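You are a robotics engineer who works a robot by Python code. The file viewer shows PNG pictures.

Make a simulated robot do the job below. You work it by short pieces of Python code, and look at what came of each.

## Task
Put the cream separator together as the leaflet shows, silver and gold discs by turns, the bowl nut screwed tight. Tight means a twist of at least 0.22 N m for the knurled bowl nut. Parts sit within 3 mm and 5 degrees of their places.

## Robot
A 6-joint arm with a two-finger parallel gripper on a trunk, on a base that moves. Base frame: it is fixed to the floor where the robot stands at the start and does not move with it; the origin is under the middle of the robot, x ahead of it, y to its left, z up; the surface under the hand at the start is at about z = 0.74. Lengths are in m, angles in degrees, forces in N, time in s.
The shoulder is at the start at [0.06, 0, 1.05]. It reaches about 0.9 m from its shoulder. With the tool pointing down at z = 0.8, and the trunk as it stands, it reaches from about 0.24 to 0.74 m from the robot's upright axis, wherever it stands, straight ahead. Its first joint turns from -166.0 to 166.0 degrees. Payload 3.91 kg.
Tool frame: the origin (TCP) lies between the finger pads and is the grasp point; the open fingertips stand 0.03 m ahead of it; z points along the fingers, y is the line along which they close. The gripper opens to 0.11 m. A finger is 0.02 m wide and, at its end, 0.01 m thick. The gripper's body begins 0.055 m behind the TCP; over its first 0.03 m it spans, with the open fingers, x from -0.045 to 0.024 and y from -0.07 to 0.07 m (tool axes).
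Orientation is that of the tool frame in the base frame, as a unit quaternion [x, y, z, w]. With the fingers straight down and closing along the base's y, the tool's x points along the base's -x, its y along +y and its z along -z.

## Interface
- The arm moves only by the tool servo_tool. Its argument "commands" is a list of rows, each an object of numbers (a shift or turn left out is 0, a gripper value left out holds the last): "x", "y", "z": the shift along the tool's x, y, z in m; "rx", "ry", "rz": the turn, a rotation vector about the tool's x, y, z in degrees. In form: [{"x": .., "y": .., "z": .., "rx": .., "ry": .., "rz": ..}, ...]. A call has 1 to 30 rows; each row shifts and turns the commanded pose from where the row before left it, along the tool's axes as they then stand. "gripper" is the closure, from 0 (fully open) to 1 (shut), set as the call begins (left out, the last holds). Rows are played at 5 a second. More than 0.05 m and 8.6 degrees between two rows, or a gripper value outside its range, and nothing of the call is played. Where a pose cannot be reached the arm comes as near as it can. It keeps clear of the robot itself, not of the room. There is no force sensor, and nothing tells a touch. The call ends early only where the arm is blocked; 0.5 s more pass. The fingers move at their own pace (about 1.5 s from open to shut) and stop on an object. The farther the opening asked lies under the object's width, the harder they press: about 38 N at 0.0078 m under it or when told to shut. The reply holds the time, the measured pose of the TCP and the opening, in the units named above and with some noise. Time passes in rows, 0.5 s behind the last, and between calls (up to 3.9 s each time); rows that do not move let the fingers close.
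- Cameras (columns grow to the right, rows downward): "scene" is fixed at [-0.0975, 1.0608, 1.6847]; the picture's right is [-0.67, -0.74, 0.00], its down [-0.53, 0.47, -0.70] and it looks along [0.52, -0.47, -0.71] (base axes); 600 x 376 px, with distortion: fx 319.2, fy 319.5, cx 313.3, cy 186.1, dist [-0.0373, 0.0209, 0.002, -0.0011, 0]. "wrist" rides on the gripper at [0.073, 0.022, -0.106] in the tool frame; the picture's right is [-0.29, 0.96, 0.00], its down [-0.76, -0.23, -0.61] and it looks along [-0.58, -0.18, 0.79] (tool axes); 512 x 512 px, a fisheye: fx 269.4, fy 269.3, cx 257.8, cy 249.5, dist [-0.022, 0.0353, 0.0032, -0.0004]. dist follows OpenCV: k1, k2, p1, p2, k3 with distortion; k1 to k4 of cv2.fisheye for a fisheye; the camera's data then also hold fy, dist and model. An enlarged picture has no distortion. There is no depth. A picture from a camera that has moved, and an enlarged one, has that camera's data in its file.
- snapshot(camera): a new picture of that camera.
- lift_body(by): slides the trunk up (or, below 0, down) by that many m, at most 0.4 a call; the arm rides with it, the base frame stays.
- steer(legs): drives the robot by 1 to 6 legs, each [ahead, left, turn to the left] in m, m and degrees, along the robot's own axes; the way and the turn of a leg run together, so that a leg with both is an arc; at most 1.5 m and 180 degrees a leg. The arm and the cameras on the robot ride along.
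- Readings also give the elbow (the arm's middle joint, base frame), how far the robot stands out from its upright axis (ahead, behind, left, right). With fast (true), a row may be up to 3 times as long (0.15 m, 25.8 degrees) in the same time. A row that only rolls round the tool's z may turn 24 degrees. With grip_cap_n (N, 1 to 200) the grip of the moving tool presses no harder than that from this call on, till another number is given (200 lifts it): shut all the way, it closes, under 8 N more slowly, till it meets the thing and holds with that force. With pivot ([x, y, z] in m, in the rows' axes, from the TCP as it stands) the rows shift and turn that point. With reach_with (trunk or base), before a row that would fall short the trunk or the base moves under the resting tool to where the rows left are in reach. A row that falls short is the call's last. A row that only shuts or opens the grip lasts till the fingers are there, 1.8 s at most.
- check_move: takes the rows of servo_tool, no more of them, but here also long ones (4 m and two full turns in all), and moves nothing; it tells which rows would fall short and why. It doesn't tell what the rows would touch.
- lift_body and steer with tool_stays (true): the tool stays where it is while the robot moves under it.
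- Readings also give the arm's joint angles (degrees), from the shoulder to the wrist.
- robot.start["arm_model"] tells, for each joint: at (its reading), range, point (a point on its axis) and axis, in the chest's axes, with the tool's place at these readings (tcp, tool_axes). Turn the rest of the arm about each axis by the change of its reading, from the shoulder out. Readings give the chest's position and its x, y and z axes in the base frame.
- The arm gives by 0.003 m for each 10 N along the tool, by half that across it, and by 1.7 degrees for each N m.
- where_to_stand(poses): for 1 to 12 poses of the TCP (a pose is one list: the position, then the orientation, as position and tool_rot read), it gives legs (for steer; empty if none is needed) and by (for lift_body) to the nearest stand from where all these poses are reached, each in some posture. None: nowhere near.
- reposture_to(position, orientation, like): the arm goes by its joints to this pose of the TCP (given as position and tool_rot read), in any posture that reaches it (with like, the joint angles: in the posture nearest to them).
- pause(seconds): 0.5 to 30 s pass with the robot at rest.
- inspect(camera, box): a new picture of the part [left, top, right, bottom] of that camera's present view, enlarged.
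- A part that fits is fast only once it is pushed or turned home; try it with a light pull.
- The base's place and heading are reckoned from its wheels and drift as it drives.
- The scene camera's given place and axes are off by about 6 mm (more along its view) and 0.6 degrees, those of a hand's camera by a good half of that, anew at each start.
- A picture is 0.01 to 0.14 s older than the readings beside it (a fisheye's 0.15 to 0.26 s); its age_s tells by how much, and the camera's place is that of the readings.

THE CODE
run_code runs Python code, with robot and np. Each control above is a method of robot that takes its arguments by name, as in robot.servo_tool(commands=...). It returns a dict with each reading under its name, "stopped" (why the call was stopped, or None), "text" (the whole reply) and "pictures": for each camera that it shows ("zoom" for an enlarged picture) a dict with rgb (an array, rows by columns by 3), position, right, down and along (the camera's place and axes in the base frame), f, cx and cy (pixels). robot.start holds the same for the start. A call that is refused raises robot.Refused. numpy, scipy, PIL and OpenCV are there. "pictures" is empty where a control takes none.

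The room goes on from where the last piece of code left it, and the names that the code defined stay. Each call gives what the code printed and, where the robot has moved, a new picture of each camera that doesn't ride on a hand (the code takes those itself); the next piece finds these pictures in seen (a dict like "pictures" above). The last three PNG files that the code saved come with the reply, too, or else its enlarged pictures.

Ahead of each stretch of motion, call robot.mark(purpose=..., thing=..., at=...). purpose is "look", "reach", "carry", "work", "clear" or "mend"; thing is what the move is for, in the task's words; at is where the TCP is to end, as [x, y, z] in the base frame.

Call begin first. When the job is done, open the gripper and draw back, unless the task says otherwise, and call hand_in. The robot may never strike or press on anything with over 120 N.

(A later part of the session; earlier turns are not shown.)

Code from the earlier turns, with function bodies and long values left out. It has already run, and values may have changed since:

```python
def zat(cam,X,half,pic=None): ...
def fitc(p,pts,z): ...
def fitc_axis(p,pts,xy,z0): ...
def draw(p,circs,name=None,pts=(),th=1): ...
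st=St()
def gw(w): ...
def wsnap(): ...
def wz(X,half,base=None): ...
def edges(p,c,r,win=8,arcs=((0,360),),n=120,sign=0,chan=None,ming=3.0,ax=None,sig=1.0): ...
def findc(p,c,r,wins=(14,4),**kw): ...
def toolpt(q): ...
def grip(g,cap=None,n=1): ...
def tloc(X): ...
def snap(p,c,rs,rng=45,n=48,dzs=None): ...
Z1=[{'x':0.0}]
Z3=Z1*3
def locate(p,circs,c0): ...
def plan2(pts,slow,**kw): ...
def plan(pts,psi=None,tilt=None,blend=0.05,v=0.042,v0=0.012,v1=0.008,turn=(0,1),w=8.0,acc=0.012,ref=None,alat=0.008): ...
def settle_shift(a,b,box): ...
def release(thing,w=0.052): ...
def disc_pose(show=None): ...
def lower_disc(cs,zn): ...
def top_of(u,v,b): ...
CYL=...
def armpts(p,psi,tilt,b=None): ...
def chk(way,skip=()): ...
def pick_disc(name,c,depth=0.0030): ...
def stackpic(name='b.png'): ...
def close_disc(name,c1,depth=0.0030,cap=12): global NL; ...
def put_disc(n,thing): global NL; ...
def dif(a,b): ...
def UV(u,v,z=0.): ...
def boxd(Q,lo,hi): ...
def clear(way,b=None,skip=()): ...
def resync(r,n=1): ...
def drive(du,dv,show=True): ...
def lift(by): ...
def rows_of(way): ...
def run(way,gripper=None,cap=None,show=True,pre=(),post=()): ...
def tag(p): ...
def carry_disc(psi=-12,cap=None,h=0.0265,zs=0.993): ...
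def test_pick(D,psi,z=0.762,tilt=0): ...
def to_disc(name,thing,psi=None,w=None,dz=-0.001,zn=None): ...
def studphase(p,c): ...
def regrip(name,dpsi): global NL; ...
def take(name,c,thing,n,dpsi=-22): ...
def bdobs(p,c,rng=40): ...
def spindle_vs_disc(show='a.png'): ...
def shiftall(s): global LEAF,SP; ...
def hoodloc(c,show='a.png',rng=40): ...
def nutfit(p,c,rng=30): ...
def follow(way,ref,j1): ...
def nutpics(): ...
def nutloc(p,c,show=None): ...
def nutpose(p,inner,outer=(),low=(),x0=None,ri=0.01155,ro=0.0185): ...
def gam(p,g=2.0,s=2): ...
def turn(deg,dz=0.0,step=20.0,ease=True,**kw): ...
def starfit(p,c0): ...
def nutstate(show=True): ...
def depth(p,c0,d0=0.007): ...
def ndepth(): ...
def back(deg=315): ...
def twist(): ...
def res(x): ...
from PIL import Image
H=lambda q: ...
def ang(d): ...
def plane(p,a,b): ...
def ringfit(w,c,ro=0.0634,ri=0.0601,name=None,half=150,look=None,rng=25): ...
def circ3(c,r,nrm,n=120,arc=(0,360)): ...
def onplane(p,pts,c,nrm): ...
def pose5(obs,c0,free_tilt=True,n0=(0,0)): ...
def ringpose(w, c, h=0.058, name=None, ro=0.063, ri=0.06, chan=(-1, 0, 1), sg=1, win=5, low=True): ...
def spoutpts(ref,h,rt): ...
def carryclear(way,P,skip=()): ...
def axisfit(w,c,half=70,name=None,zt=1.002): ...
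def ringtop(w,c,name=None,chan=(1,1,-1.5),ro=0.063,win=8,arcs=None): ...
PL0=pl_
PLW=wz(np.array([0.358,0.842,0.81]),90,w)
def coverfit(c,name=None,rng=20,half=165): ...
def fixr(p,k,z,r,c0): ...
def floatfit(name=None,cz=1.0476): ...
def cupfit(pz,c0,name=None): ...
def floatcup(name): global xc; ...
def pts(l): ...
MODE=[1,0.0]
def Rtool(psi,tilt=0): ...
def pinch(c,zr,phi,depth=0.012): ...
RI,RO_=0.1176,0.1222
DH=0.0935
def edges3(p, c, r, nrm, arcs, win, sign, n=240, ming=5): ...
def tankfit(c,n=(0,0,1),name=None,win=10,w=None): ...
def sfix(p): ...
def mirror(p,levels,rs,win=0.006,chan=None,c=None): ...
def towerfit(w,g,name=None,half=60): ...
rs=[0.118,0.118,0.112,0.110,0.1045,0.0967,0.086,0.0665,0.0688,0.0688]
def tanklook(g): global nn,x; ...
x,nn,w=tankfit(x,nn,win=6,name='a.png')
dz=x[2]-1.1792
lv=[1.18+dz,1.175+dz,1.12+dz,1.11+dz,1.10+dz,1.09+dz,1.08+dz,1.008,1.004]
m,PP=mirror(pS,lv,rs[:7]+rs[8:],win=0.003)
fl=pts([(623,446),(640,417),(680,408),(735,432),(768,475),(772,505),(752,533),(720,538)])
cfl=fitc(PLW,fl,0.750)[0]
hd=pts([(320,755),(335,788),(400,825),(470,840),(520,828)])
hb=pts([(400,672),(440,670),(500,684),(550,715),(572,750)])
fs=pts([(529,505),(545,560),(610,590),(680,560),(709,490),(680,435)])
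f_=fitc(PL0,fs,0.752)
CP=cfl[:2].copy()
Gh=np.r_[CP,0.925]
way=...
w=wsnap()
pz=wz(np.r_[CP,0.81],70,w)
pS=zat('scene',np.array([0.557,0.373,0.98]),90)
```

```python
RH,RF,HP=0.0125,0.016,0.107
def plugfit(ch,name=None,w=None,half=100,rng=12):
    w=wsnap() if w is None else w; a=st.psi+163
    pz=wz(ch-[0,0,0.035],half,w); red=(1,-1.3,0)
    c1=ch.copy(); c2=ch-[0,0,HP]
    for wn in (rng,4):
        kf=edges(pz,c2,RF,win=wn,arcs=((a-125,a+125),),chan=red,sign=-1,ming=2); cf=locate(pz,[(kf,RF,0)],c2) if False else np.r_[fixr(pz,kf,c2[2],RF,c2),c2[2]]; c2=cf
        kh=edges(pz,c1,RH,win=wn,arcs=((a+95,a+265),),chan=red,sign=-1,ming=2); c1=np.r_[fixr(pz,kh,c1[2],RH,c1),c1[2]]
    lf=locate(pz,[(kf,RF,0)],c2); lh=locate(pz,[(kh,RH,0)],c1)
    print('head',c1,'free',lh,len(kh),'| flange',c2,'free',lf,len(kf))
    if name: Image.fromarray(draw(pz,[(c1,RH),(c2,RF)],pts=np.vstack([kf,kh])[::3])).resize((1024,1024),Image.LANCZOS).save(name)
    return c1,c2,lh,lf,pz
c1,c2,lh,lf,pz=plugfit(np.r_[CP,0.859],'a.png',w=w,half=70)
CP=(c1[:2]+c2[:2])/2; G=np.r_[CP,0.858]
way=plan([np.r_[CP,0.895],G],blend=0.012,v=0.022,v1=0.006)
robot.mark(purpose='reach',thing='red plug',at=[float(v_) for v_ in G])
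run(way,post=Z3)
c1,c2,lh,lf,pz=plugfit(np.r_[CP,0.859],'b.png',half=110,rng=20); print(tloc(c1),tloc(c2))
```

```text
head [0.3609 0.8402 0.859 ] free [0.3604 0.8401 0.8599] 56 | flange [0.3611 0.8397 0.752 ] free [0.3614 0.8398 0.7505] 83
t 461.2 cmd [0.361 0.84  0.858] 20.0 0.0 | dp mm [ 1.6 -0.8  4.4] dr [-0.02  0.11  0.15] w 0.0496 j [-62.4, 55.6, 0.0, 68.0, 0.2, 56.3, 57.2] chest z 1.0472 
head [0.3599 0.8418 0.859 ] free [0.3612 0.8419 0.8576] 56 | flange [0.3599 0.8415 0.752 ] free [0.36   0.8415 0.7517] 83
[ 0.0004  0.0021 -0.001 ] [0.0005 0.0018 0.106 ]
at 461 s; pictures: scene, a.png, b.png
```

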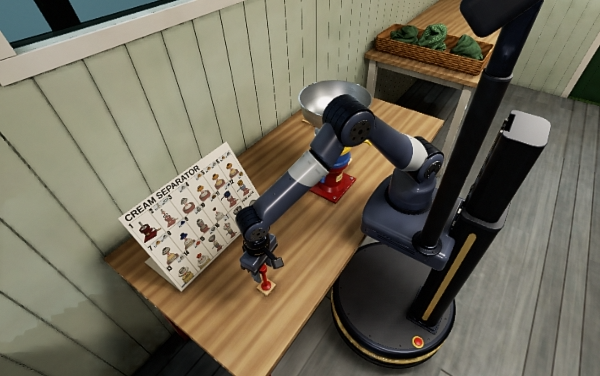

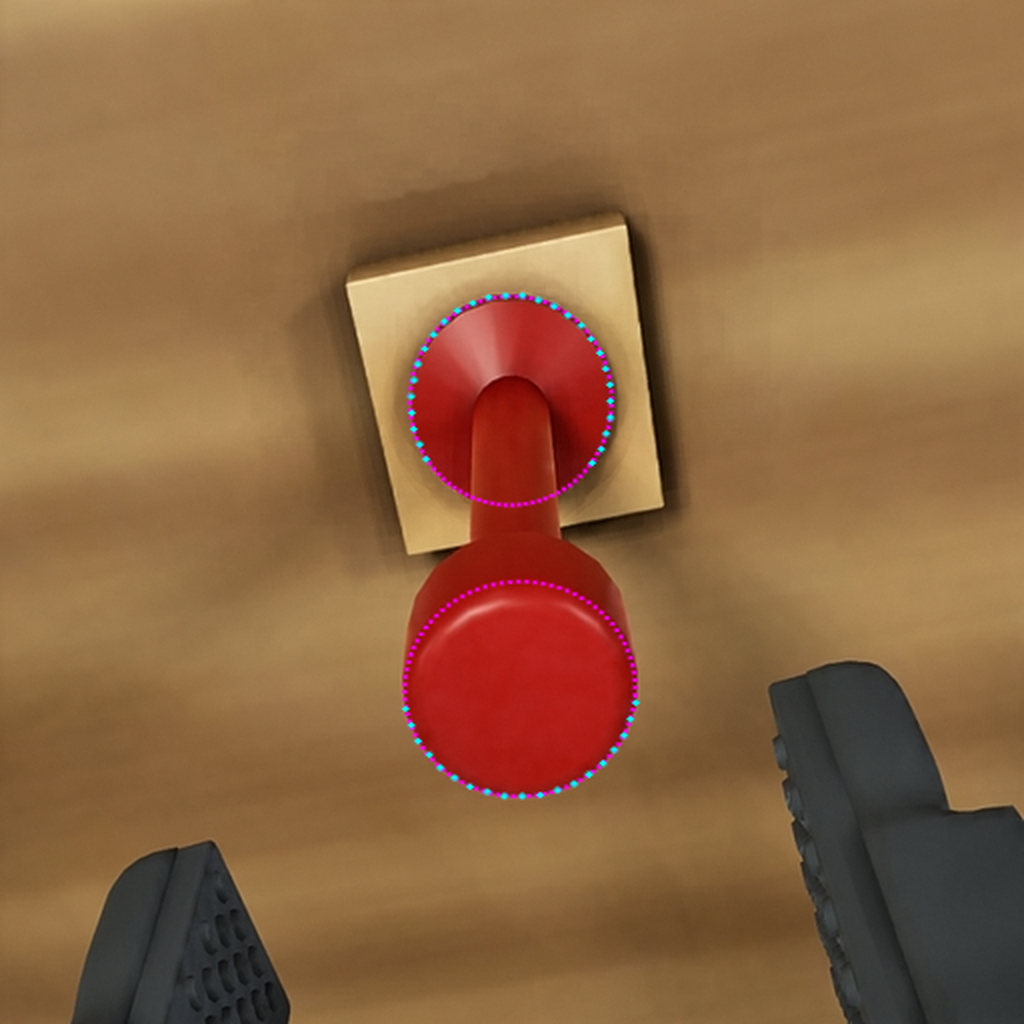

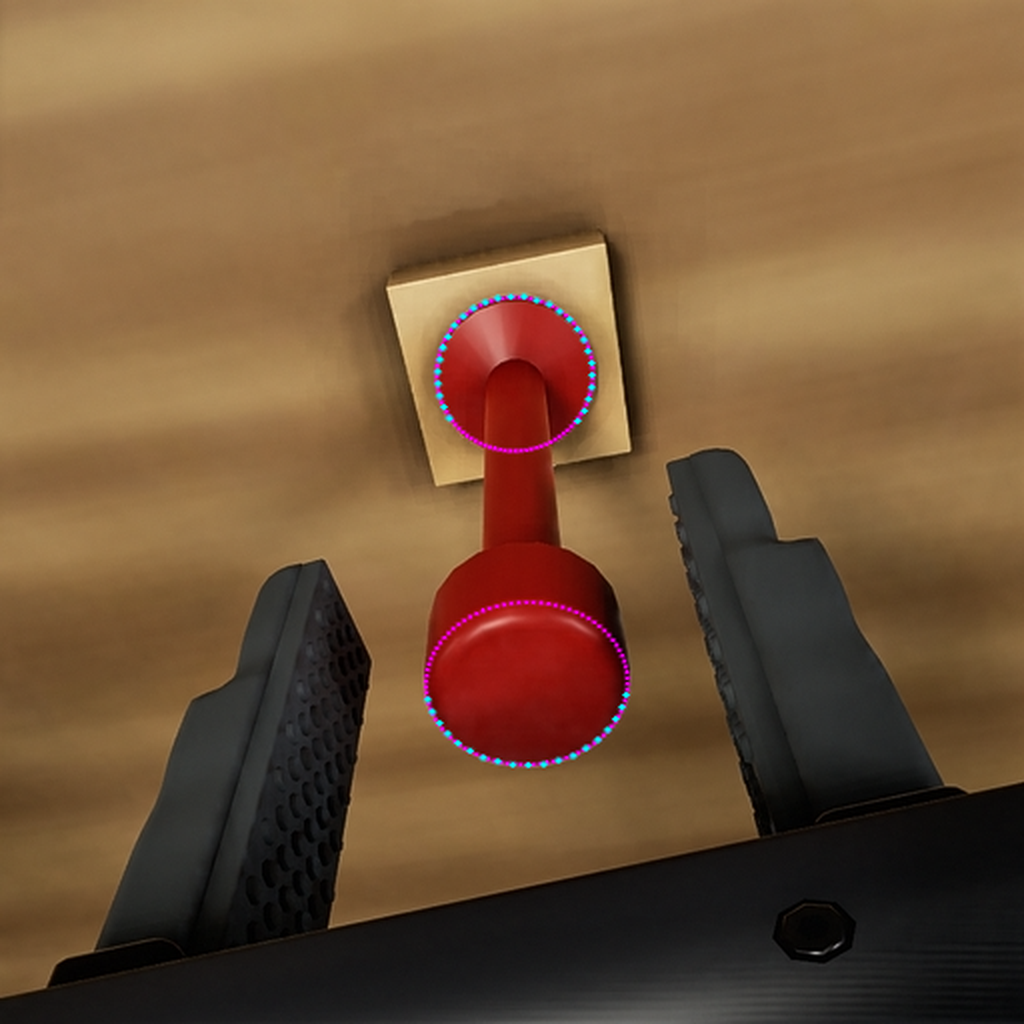

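```python
run([(st.p+0.0018*Rtool(st.psi,0)[:,1],st.psi,0.0)],gripper=1.0,cap=20,post=Z3)
c1,c2,lh,lf,pz=plugfit(np.r_[st.p[:2],0.859],'b.png',half=110,rng=8); print(tloc(c1),tloc(c2),tloc(lf))
```

```text
t 462.5 cmd [0.3604 0.8417 0.858 ] 20.0 0.0 | dp mm [ 0.4 -1.1  3.2] dr [ 0.02 -0.11  0.04] w 0.0255 j [-62.7, 55.8, 0.0, 67.6, -0.1, 56.5, 57.7] chest z 1.0472 
head [0.3602 0.8416 0.859 ] free [0.3626 0.8418 0.8564] 56 | flange [0.3598 0.8409 0.752 ] free [0.36   0.8409 0.7512] 83
[ 0.0002  0.     -0.001 ] [ 0.0008 -0.0005  0.106 ] [ 0.0006 -0.0006  0.1068]
at 462 s; pictures: scene, b.png
```

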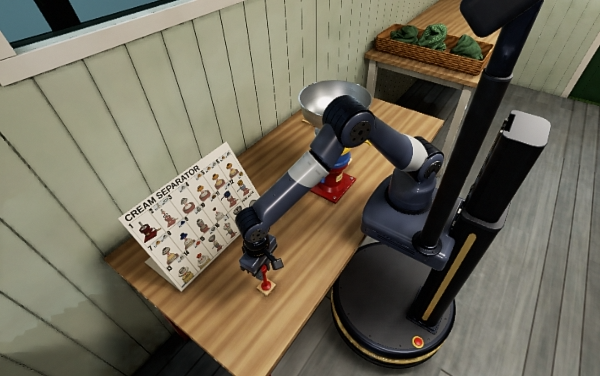

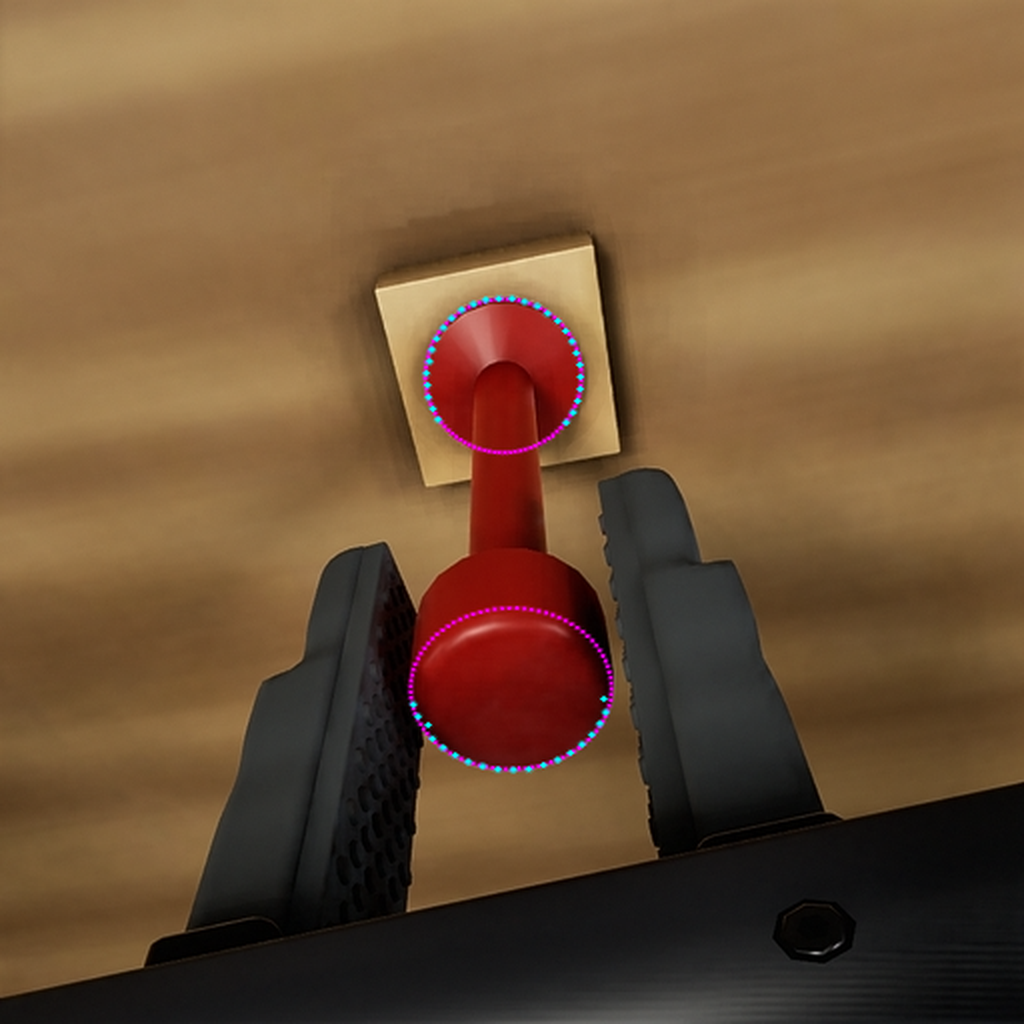

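```python
robot.mark(purpose='carry',thing='red plug',at=[0.5625,0.3645,1.16])
way=plan([st.p+[0,0,0.05]],v=0.02,v0=0.003,v1=0.014,acc=0.006); print([round(float(q[0][2]),4) for q in way])
run(way,post=Z3)
c1,c2,lh,lf,pz=plugfit(np.r_[st.p[:2],st.p[2]+0.001],'b.png',half=110,rng=8); print(tloc(c1),tloc(c2),tloc(lf)); LP=tloc(c2)
pS=zat('scene',np.array([0.359,0.847,0.80]),26); Image.fromarray(pS['rgb']).resize((1200,754),Image.LANCZOS).save('c.png')
pb_=wz(np.r_[CP,0.752],25); Image.fromarray(pb_['rgb']).resize((768,768),Image.LANCZOS).save('a.png')
```

```text
[0.8622, 0.8697, 0.8804, 0.8943, 0.908]
t 464.2 cmd [0.3604 0.8417 0.908 ] 20.0 0.0 | dp mm [ 0.  -1.6  2.7] dr [ 0.02 -0.11  0.04] w 0.0254 j [-62.8, 51.1, 0.0, 66.4, -0.1, 62.3, 57.7] chest z 1.0472 
head [0.3604 0.8417 0.909 ] free [0.3654 0.8423 0.9032] 43 | flange [0.3604 0.8408 0.802 ] free [0.3605 0.8408 0.8016] 83
[-0.     0.    -0.001] [ 0.0003 -0.0008  0.106 ] [ 0.0002 -0.0009  0.1064]
at 464 s; pictures: scene, b.png, c.png, a.png
```

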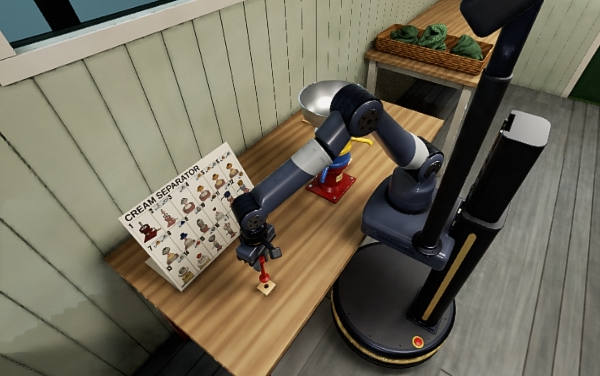

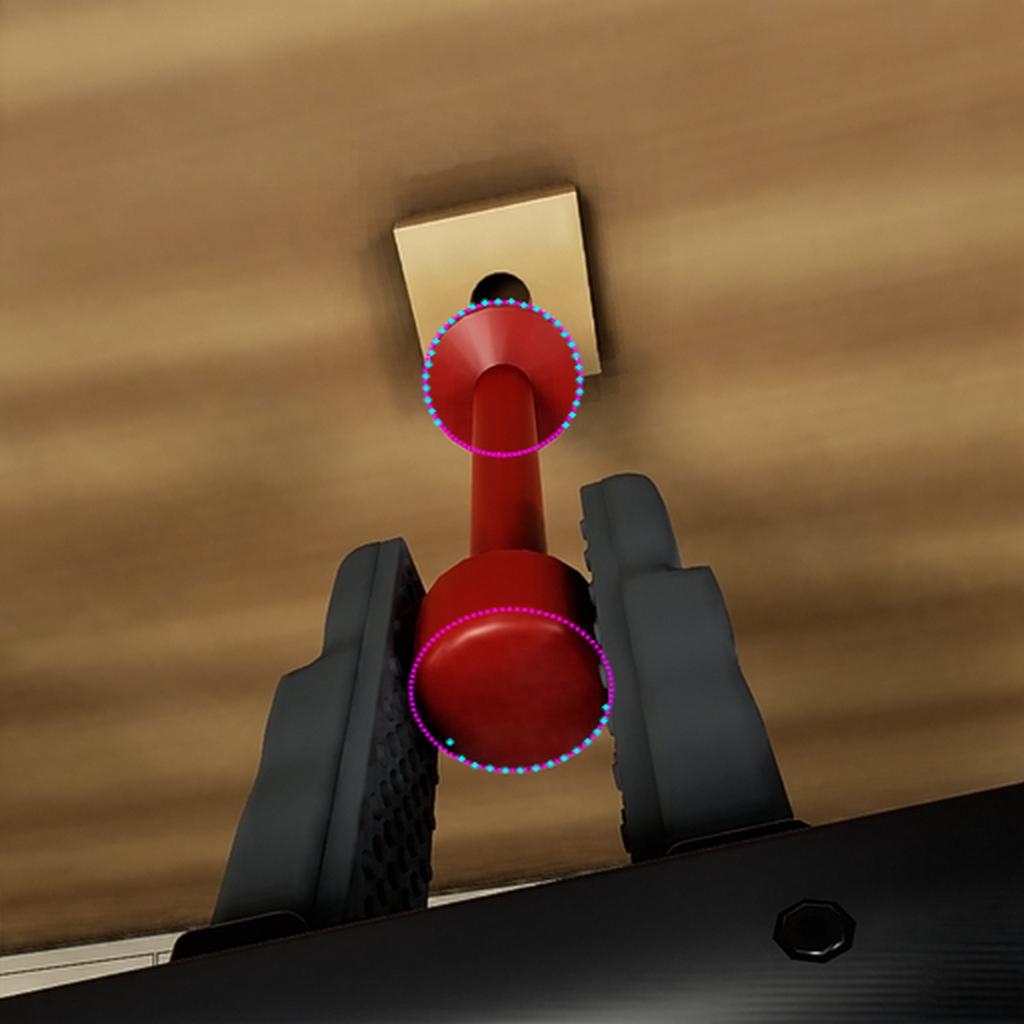

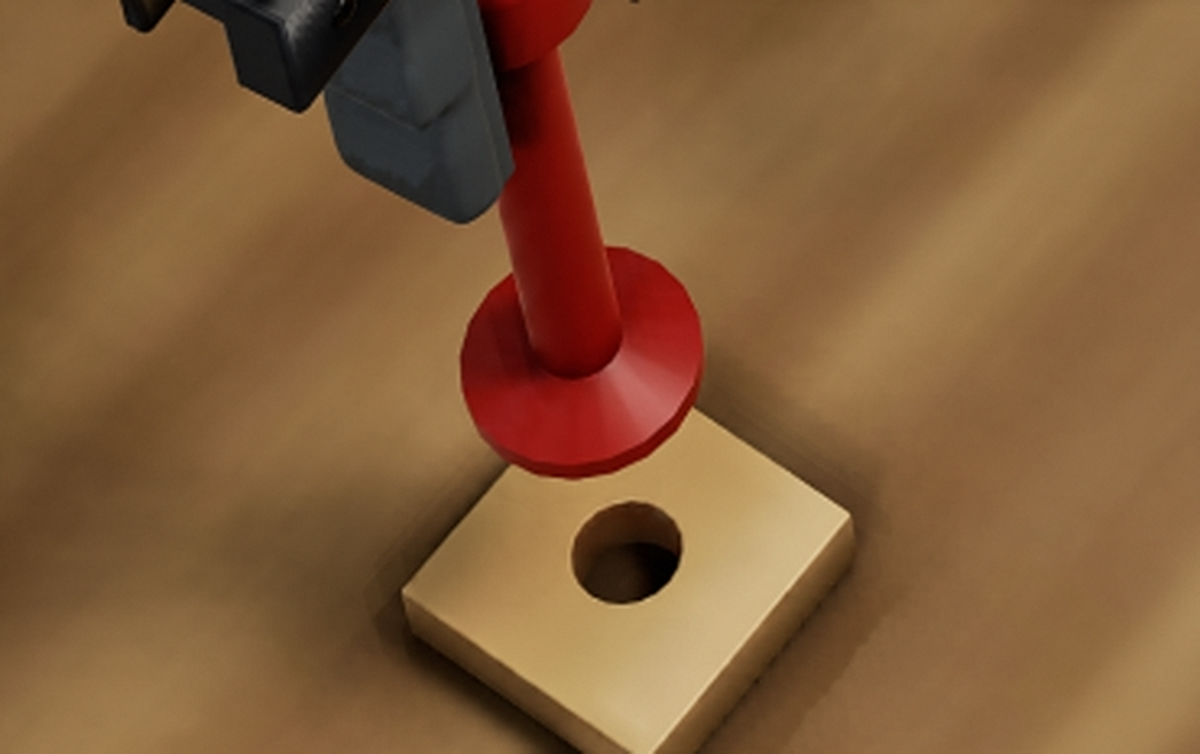

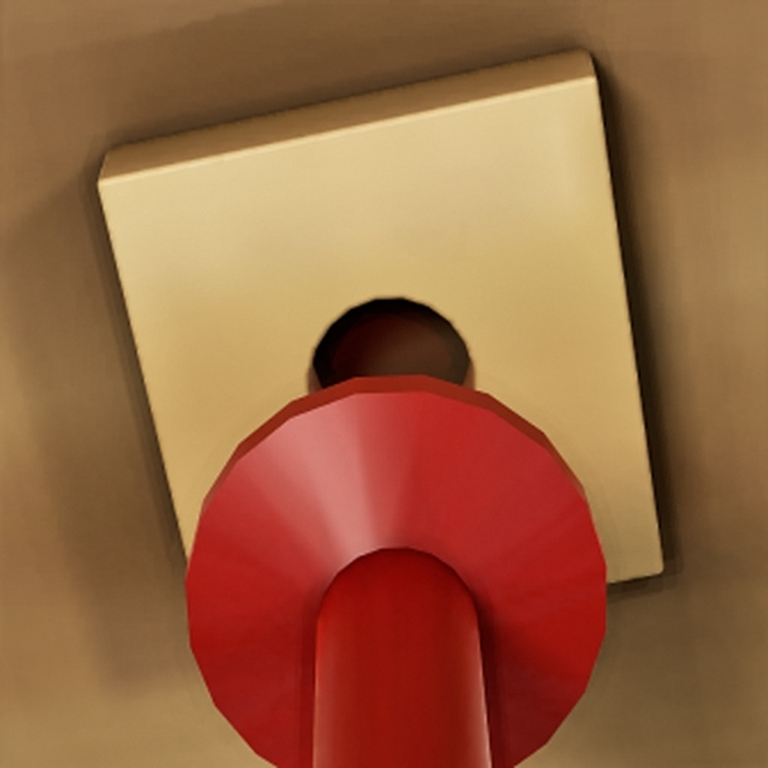

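```python
CYL.pop('plug',None)
REFP=np.array([0.0003,-0.0008,0.1075]); c0=toolpt(REFP)[0]; AXT=np.array([0.5622,0.3643])
way=plan([np.r_[c0[:2]+[0.005,-0.012],0.93],np.array([0.44,0.64,1.195]),np.r_[AXT,1.205],np.r_[AXT,1.125]],psi=20.0,ref=REFP,blend=0.06,v=0.042,v0=0.014,v1=0.008)
for q in way: print(q[0],q[0]+Rtool(q[1],q[2])@REFP)
print(len(way),robot.check_move(commands=rows_of(way))['text'],clear(way))
print(carryclear(way[:-5],REFP+np.array([[0,0,0.012],[0.016,0,0],[-0.016,0,0],[0,0.016,0],[0,-0.016,0]])))
```

```text
[0.361  0.8401 0.9249] [0.361  0.8392 0.8174]
[0.362  0.8378 0.9496] [0.362  0.8369 0.8421]
[0.3632 0.8348 0.982 ] [0.3632 0.8339 0.8745]
[0.3663 0.8273 1.0199] [0.3662 0.8265 0.9124]
[0.3718 0.8134 1.0558] [0.3718 0.8125 0.9483]
[0.3799 0.7929 1.0891] [0.3799 0.792  0.9816]
[0.389  0.77   1.1212] [0.389  0.7691 1.0137]
[0.398  0.7471 1.1534] [0.398  0.7463 1.0459]
[0.4071 0.7242 1.1855] [0.407  0.7234 1.078 ]
[0.4161 0.7013 1.2176] [0.4161 0.7005 1.1101]
[0.4248 0.6792 1.2486] [0.4248 0.6784 1.1411]
[0.433  0.659  1.2735] [0.433  0.6581 1.166 ]
[0.4423 0.6366 1.2905] [0.4423 0.6357 1.183 ]
[0.4532 0.6112 1.3009] [0.4532 0.6104 1.1934]
[0.4662 0.5817 1.3046] [0.4662 0.5809 1.1971]
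[0.482  0.546  1.3059] [0.482  0.5452 1.1984]
[0.4984 0.509  1.3073] [0.4984 0.5082 1.1998]
[0.5148 0.4722 1.3086] [0.5148 0.4713 1.2011]
[0.5294 0.4393 1.3098] [0.5294 0.4384 1.2023]
[0.5412 0.4125 1.3105] [0.5412 0.4116 1.203 ]
[0.5502 0.3922 1.3062] [0.5502 0.3913 1.1987]
[0.5564 0.3783 1.2964] [0.5564 0.3775 1.1889]
[0.5603 0.3694 1.2812] [0.5603 0.3686 1.1737]
[0.5621 0.3654 1.2601] [0.5621 0.3645 1.1526]
[0.5622 0.3652 1.243 ] [0.5622 0.3643 1.1355]
[0.5622 0.3652 1.2325] [0.5622 0.3643 1.125 ]
26 every row is in reach {}
{'tanktop': (0.041, 20), 'axis': (0.36, 18)}
at 464 s; pictures: scene
```

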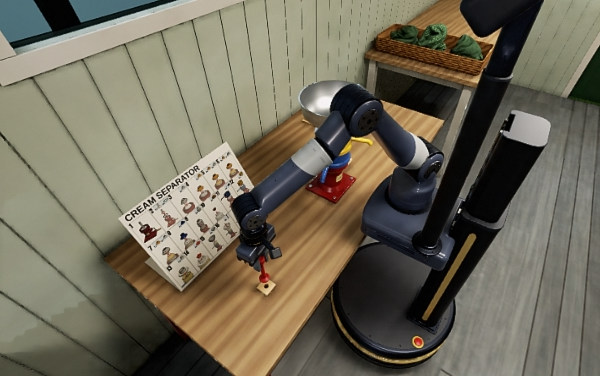

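```python
run(way,post=Z3+Z1)
w=wsnap(); Image.fromarray(w['rgb']).resize((1024,1024),Image.LANCZOS).save('a.png')
c1,c2,lh,lf,pz=plugfit(np.r_[st.p[:2],st.p[2]+0.001],w=w,half=110,rng=5); print(tloc(c2))
ph=wz(np.r_[AXT,1.07],25,w); PH1=ph; zh=1.1448-DH
ch=snap(ph,np.r_[AXT,zh],[0.007,0.0085],rng=40,dzs=[0,0.0015]); chh,rh,kh=findc(ph,ch,0.007,wins=(6,3)); print('hole',ch,chh,rh,len(kh))
Image.fromarray(draw(ph,[(chh,rh),(chh+[0,0,0.0015],0.0085),(c2,RF)])).resize((1024,1024),Image.LANCZOS).save('b.png')
pS=zat('scene',np.array([0.557,0.373,1.15]),30); PS9=pS; Image.fromarray(pS['rgb']).resize((1200,754),Image.LANCZOS).save('c.png')
```

```text
t 470.3 cmd [0.5622 0.3652 1.2325] 20.0 0.0 | dp mm [-0.2 -2.2  0.8] dr [ 0.13 -0.09  0.04] w 0.0254 j [4.5, 2.8, 0.0, 77.6, 0.1, 99.5, -9.6] chest z 1.0463 
head [0.5622 0.3653 1.2335] free [0.5681 0.3659 1.2269] 56 | flange [0.5623 0.3643 1.1265] free [0.5625 0.3643 1.1259] 83
[ 0.0002 -0.0008  0.106 ]
hole [0.5626 0.3642 1.0513] [0.5622 0.3641 1.0513] 0.006923779826543182 104
at 470 s; pictures: scene, a.png, b.png, c.png
```

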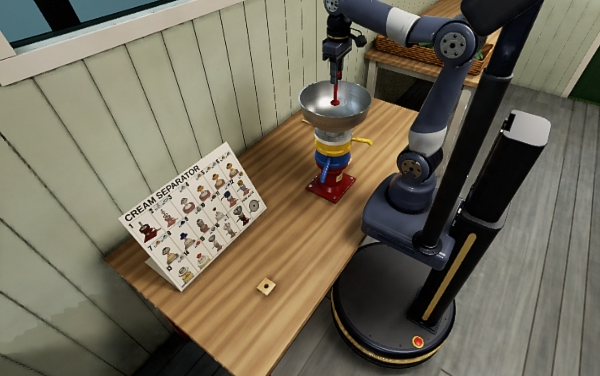

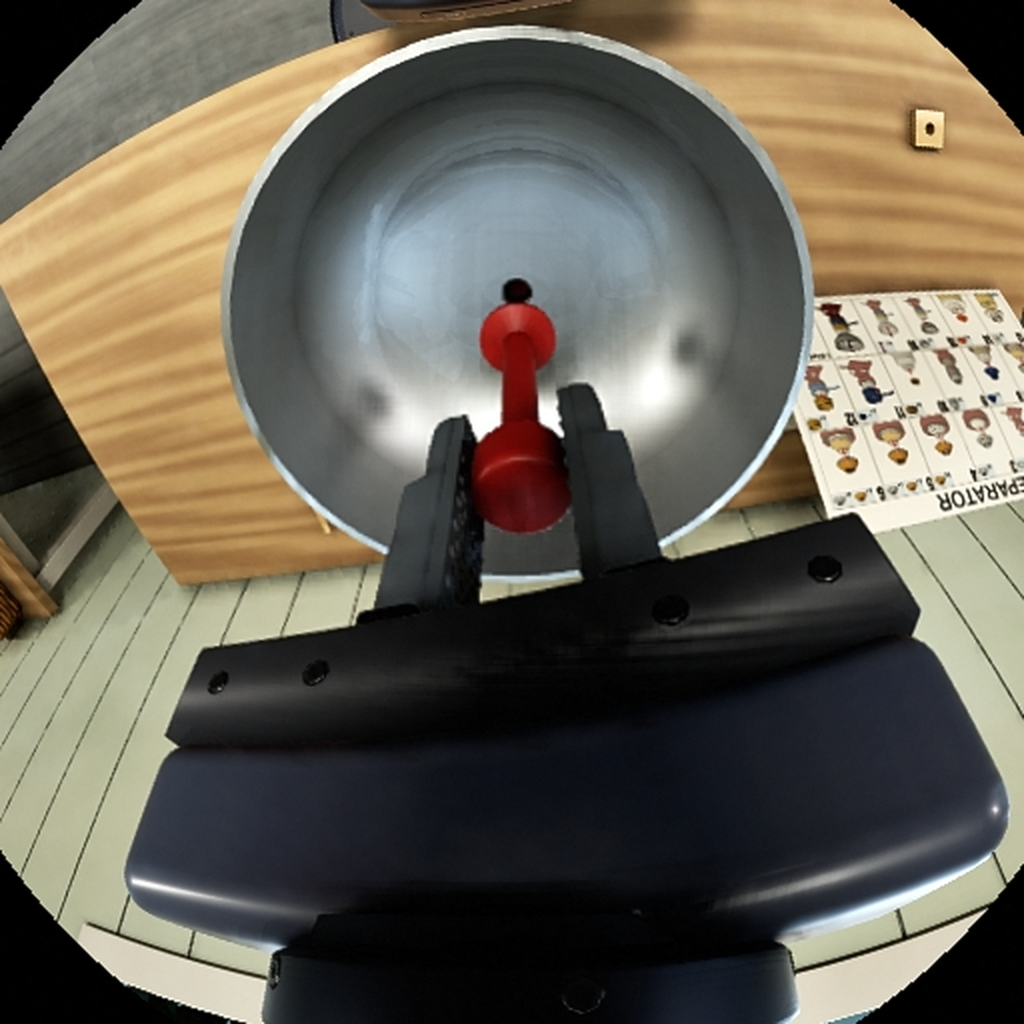

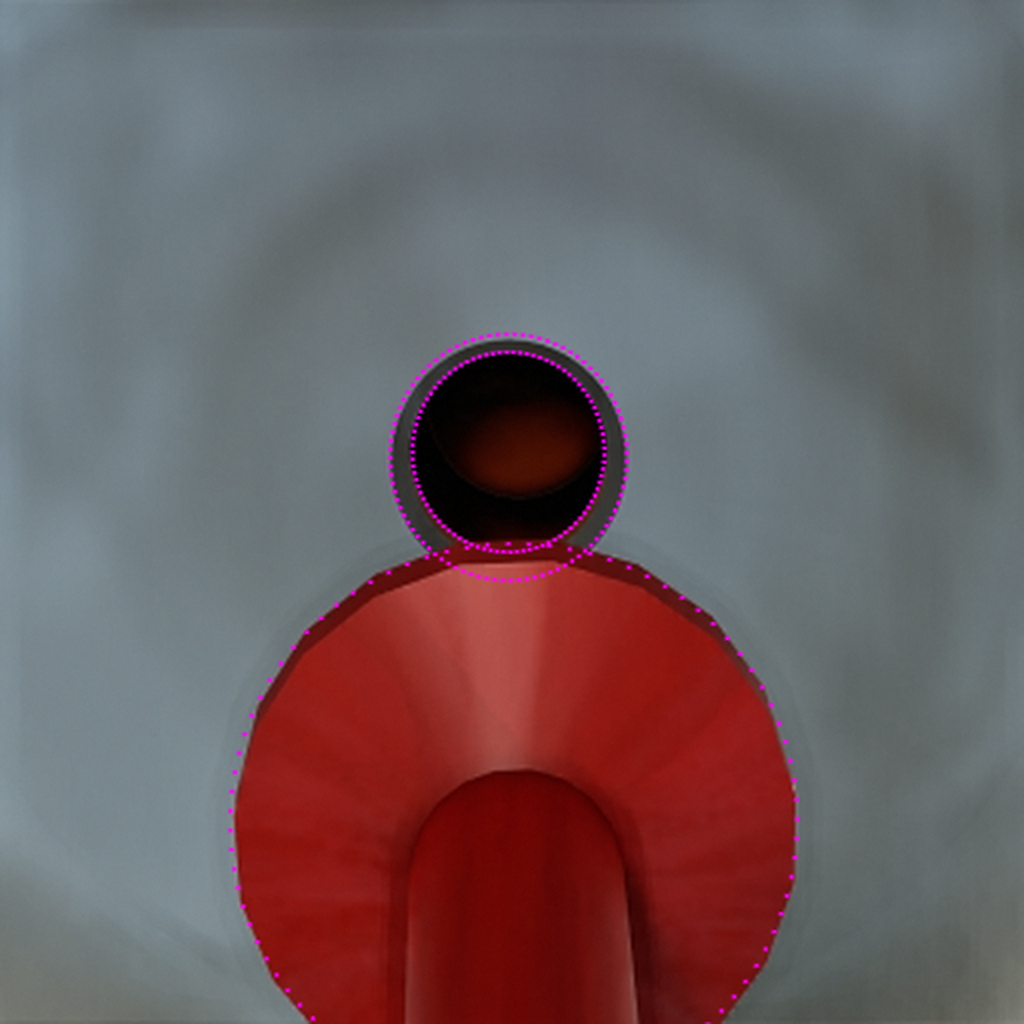

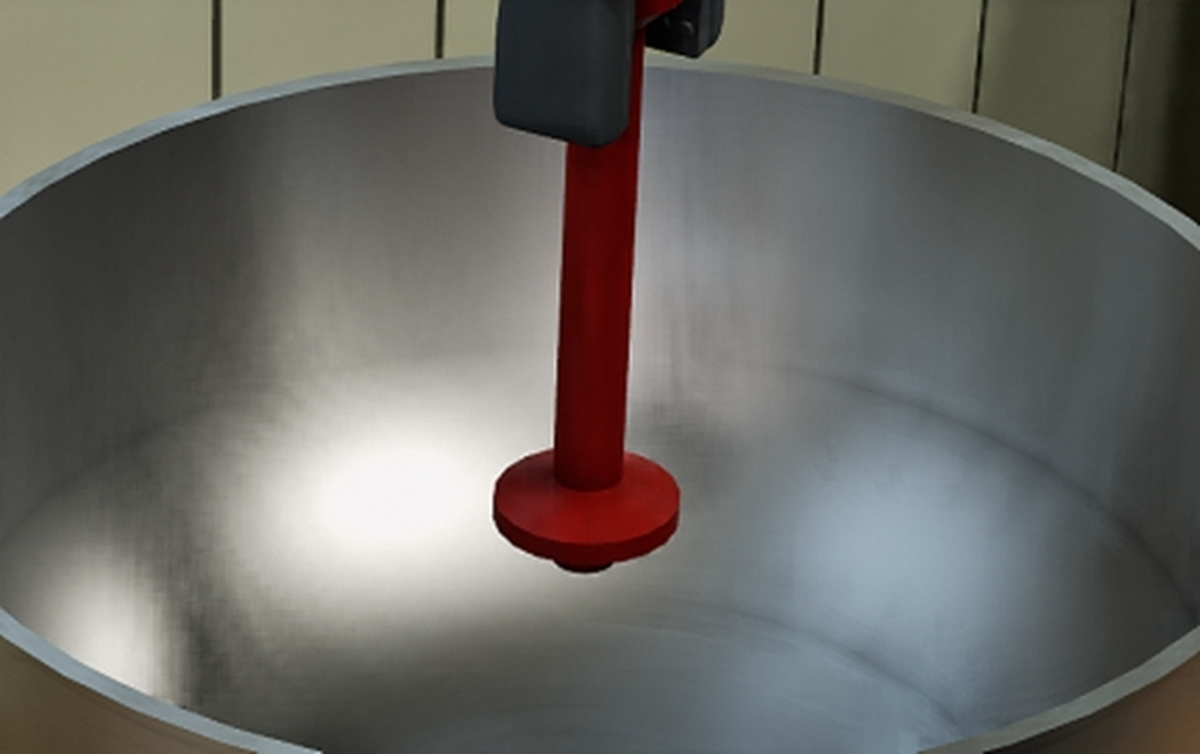

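```python
def rimfit(w,c,name=None):
    a=st.psi+163
    ko=edges(w,c,RO_,win=5,sign=-1,chan=(-0.5,0,1),n=240,arcs=((a-140,a+140),),sig=0.6,ming=4)
    ki=edges(w,c,RI,win=4,sign=1,n=240,arcs=((a-140,a+140),),sig=0.6,ming=4)
    ki=ki[np.hypot(ki[:,0]-257.8,ki[:,1]-249.5)<290]
    x_=locate(w,[(ki,RI,0)],c); print('rim',x_,len(ki),pose5([(w,ki,RI,0)],c))
    if name: Image.fromarray(draw(w,[(x_,RI)],pts=ki[::3])).resize((1024,1024),Image.LANCZOS).save(name)
    return x_
xr0=rimfit(w,np.r_[AXT,1.146]); zh=xr0[2]-DH
hole0=fixr(ph,kh,zh,0.007,AXT); print('hole',hole0,zh,'hole-rim',hole0-xr0[:2])
kn=pts([(440,440),(460,478),(518,498),(570,485),(595,460)]); print('float knob',fixr(ph,kn,xr0[2]-1.1448+1.0476-0.0374+0.0255,0.007,AXT))
zf=zh+0.0015
tgt=np.r_[hole0,zf+0.014]; d=tgt-np.r_[c2[:2],st.p[2]-0.1075]; print(d)
way=plan([st.p+d*[1,1,0.4],st.p+d],v=0.018,v0=0.008,v1=0.004,blend=0.005,acc=0.006)
run(way,post=Z3)
w=wsnap(); xr=rimfit(w,xr0,'a.png')
c1,c2,lh,lf,pz=plugfit(np.r_[st.p[:2],st.p[2]+0.001],w=w,half=110,rng=5); print('hole now',xr[:2]+hole0-xr0[:2],'flange',c2,'gap',st.p[2]-0.1075-(xr[2]-DH+0.0015))
pS=sfix(zat('scene',np.array([0.557,0.373,1.13]),52)); Image.fromarray(pS['rgb']).resize((1200,754),Image.LANCZOS).save('c.png')
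print(mirror(pS,[1.146,1.141],[0.1178,0.1178],win=0.003)[0],mirror(pS,[1.115,1.125],[0.0062,0.0062],win=0.004,chan=(1,-1,0))[0])
```

```text
rim [0.5622 0.3638 1.1457] 185 (array([0.5625, 0.3644, 1.1458]), array([0.4761, 0.5884]), 0.10080706816430196)
hole [0.5621 0.3641] 1.052157610099945 hole-rim [-0.0001  0.0003]
float knob [0.5626 0.3652]
[-0.0002 -0.0003 -0.0573]
t 472.2 cmd [0.562  0.3649 1.1752] 20.0 0.0 | dp mm [-0.7 -2.1  1.5] dr [ 0.25 -0.07  0.04] w 0.0254 j [4.5, 2.8, 0.0, 87.4, 0.1, 89.6, -9.6] chest z 1.0463 
rim [0.5626 0.3641 1.1463] 150 (array([0.5629, 0.3647, 1.1462]), array([0.361 , 0.4299]), 0.0858479588631278)
head [0.5621 0.365  1.1762] free [0.5673 0.3655 1.1702] 53 | flange [0.5624 0.3641 1.0692] free [0.5628 0.3641 1.068 ] 83
hole now [0.5625 0.3643] flange [0.5624 0.3641 1.0692] gap 0.013400643652455635
[[  1.146  -1.1   117.6  ]
 [  1.141  -1.05  117.85 ]] [[ 1.115 -0.7    5.6  ]
 [ 1.125 -0.6    5.5  ]]
at 472 s; pictures: scene, a.png, c.png
```

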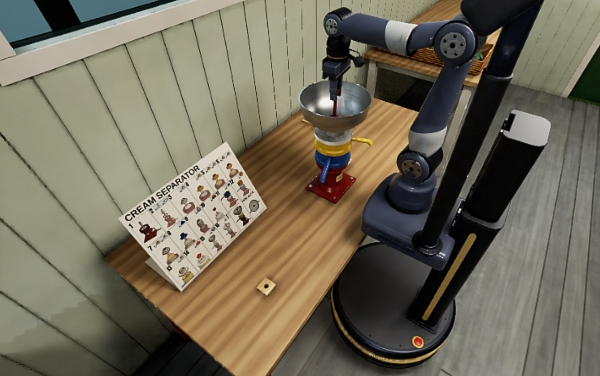

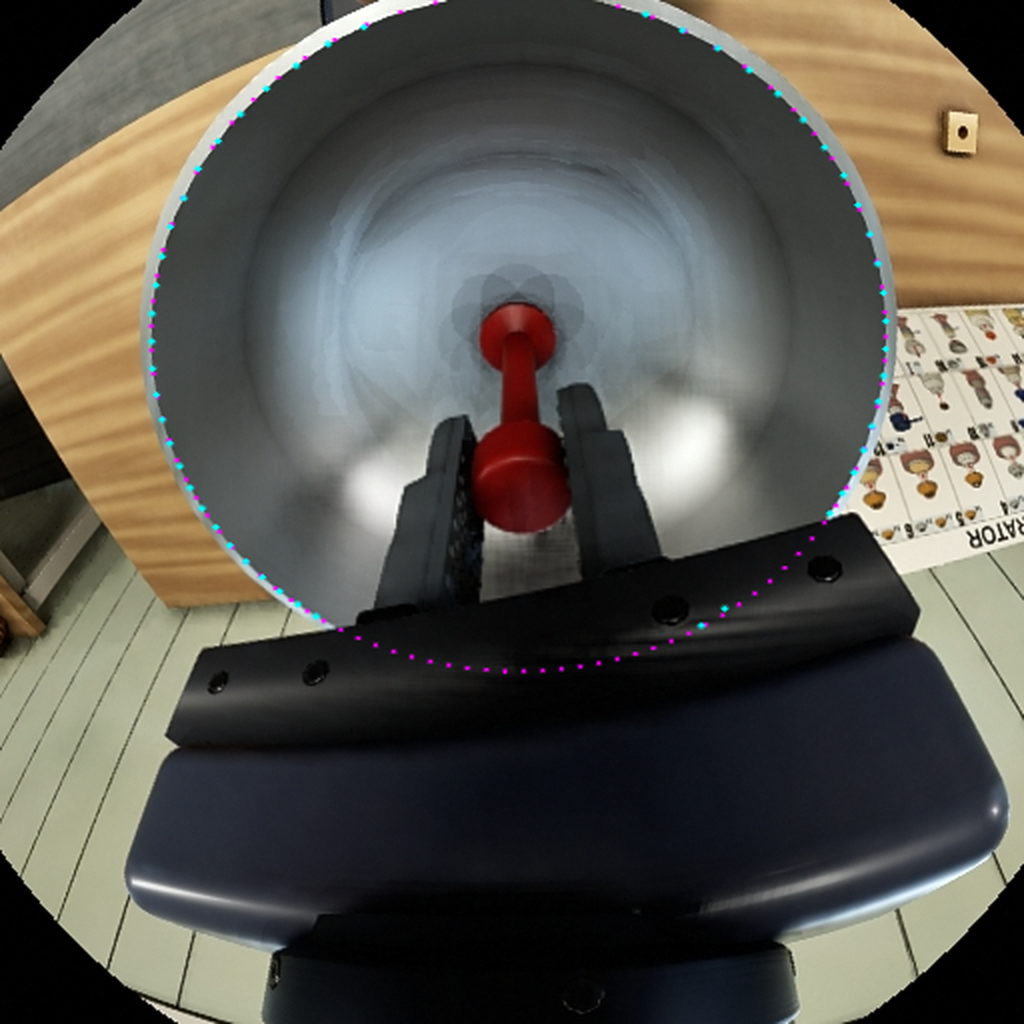

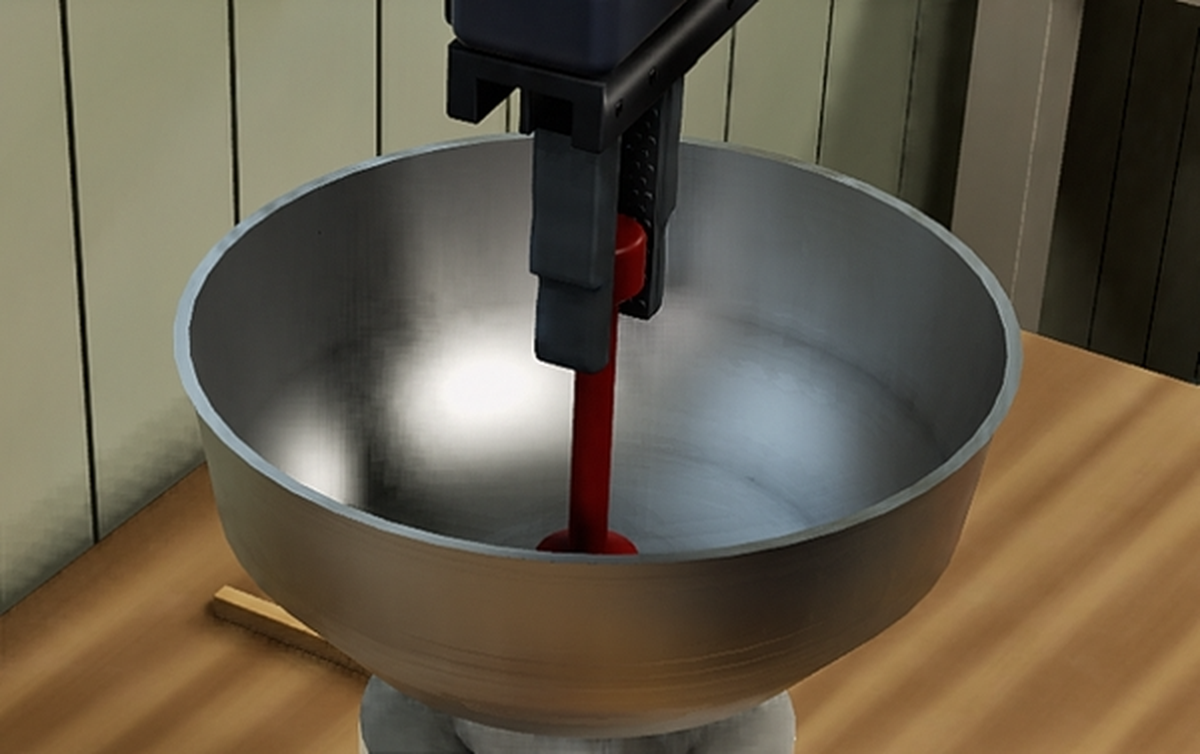

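```python
run([(st.p+[0.0001,0.0002,0]+np.array([0,0,-z_]),st.psi,0.0) for z_ in (0.003,0.006,0.009,0.0115,0.0132)],post=Z3)
w=wsnap(); xr=rimfit(w,xr)
c1,c2,lh,lf,pz=plugfit(np.r_[st.p[:2],st.p[2]+0.001],'a.png',w=w,half=110,rng=5); print('hole now',xr[:2]+hole0-xr0[:2],'flange',c2,tloc(c1),'gap',st.p[2]-0.1075-(xr[2]-DH+0.0015))
```

```text
t 474.2 cmd [0.5621 0.3651 1.162 ] 20.0 0.0 | dp mm [ 0.7 -3.6  1.2] dr [ 0.25 -0.07  0.04] w 0.0254 j [4.6, 3.1, 0.0, 89.2, 0.1, 87.5, -9.7] chest z 1.0463 
rim [0.5623 0.3637 1.1451] 139 (array([0.5625, 0.3641, 1.1451]), array([0.2397, 0.2739]), 0.09481424310528452)
head [0.5622 0.3652 1.163 ] free [0.568  0.3658 1.1565] 55 | flange [0.5624 0.3643 1.056 ] free [0.5628 0.3643 1.0549] 83
hole now [0.5622 0.364 ] flange [0.5624 0.3643 1.056 ] [-0.0001  0.0001 -0.001 ] gap 0.0013469826724787914
at 474 s; pictures: scene, a.png
```

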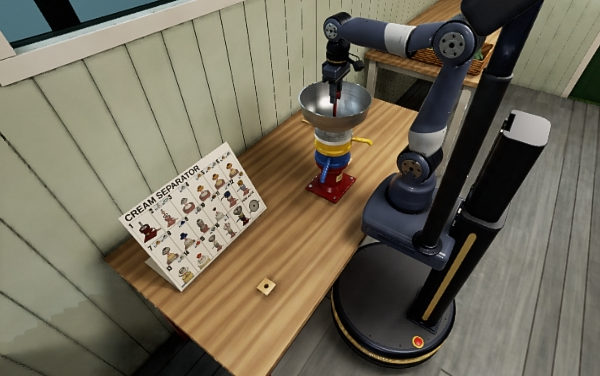

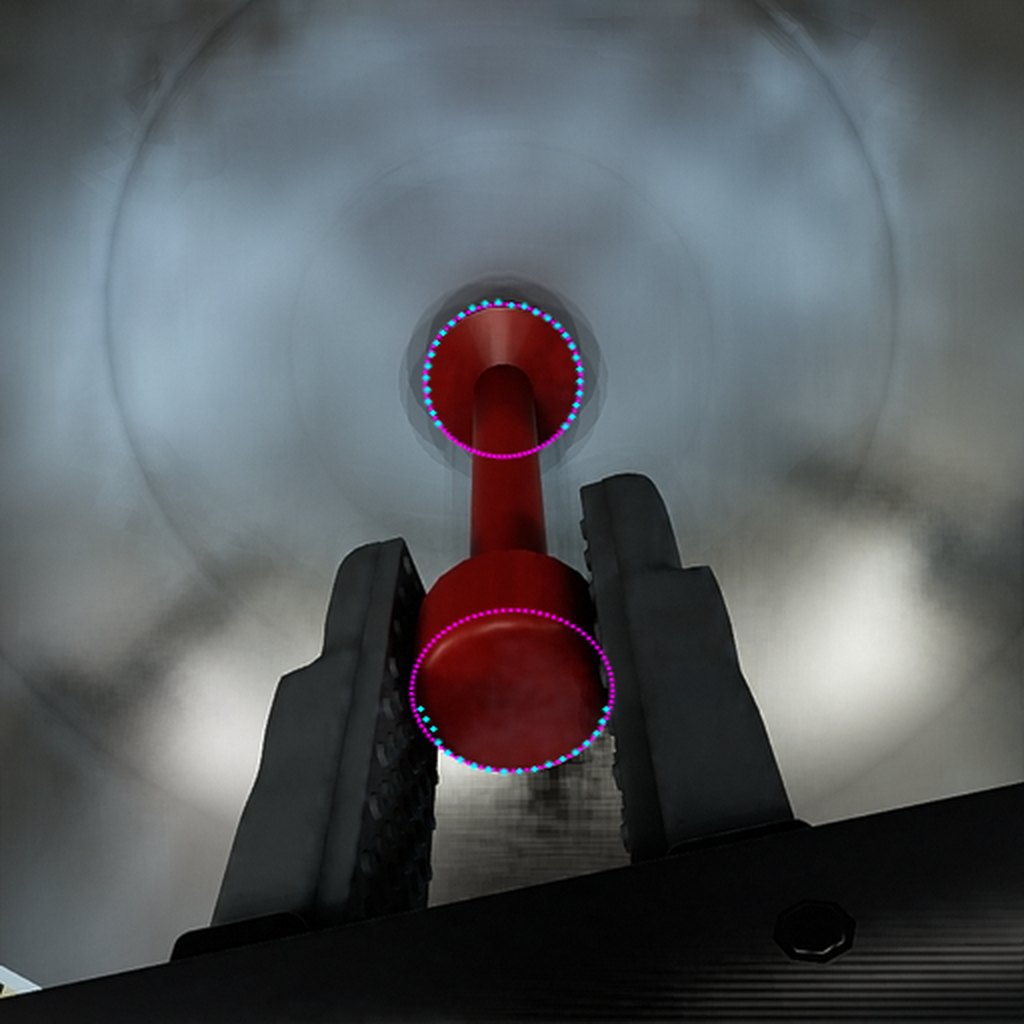

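```python
run([(st.p+[0,0,-0.0018],st.psi,0.0)],post=Z1)
robot.mark(purpose='clear',thing='red plug',at=[float(st.p[0]),float(st.p[1]),1.26])
grip(gw(0.06),n=3)
w=wsnap(); xr=rimfit(w,xr)
c1,c2,lh,lf,pz=plugfit(np.r_[st.p[:2],st.p[2]+0.002],'a.png',w=w,half=110,rng=8); print('hole now',xr[:2]+hole0-xr0[:2],'floor',xr[2]-DH+0.0015)
pS=sfix(zat('scene',np.array([0.557,0.373,1.13]),52)); Image.fromarray(pS['rgb']).resize((1200,754),Image.LANCZOS).save('c.png')
print(mirror(pS,[1.146,1.141],[0.1178,0.1178],win=0.003)[0],mirror(pS,[1.085,1.095,1.105],[0.0058]*3,win=0.004,chan=(1,-1,0))[0])
```

```text
t 474.7 cmd [0.5621 0.3651 1.1602] 20.0 0.0 | dp mm [ 0.7 -3.3  2.9] dr [ 0.13 -0.09  0.04] w 0.0254 j [4.5, 3.2, 0.0, 89.2, 0.1, 87.4, -9.6] chest z 1.0464 
t 476.5 cmd [0.5621 0.3651 1.1602] 20.0 0.0 | dp mm [ 0.  -2.9  1.6] dr [0.3  0.29 0.15] w 0.0599 j [4.6, 3.4, 0.0, 89.3, 0.4, 87.5, -9.8] chest z 1.0463 
rim [0.5629 0.3635 1.1454] 138 (array([0.5626, 0.3647, 1.1451]), array([0.0211, 0.741 ]), 0.07730461956152734)
head [0.5631 0.3645 1.1622] free [0.5639 0.3645 1.1613] 56 | flange [0.5633 0.3635 1.0552] free [0.5635 0.3635 1.0548] 83
hole now [0.5628 0.3638] floor 1.0534020339919532
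[[  1.146  -1.1   117.6  ]
 [  1.141  -1.05  117.85 ]] [[ 1.085 -1.15   5.85 ]
 [ 1.095 -1.15   5.75 ]
 [ 1.105 -1.05   5.65 ]]
at 476 s; pictures: scene, a.png, c.png
```

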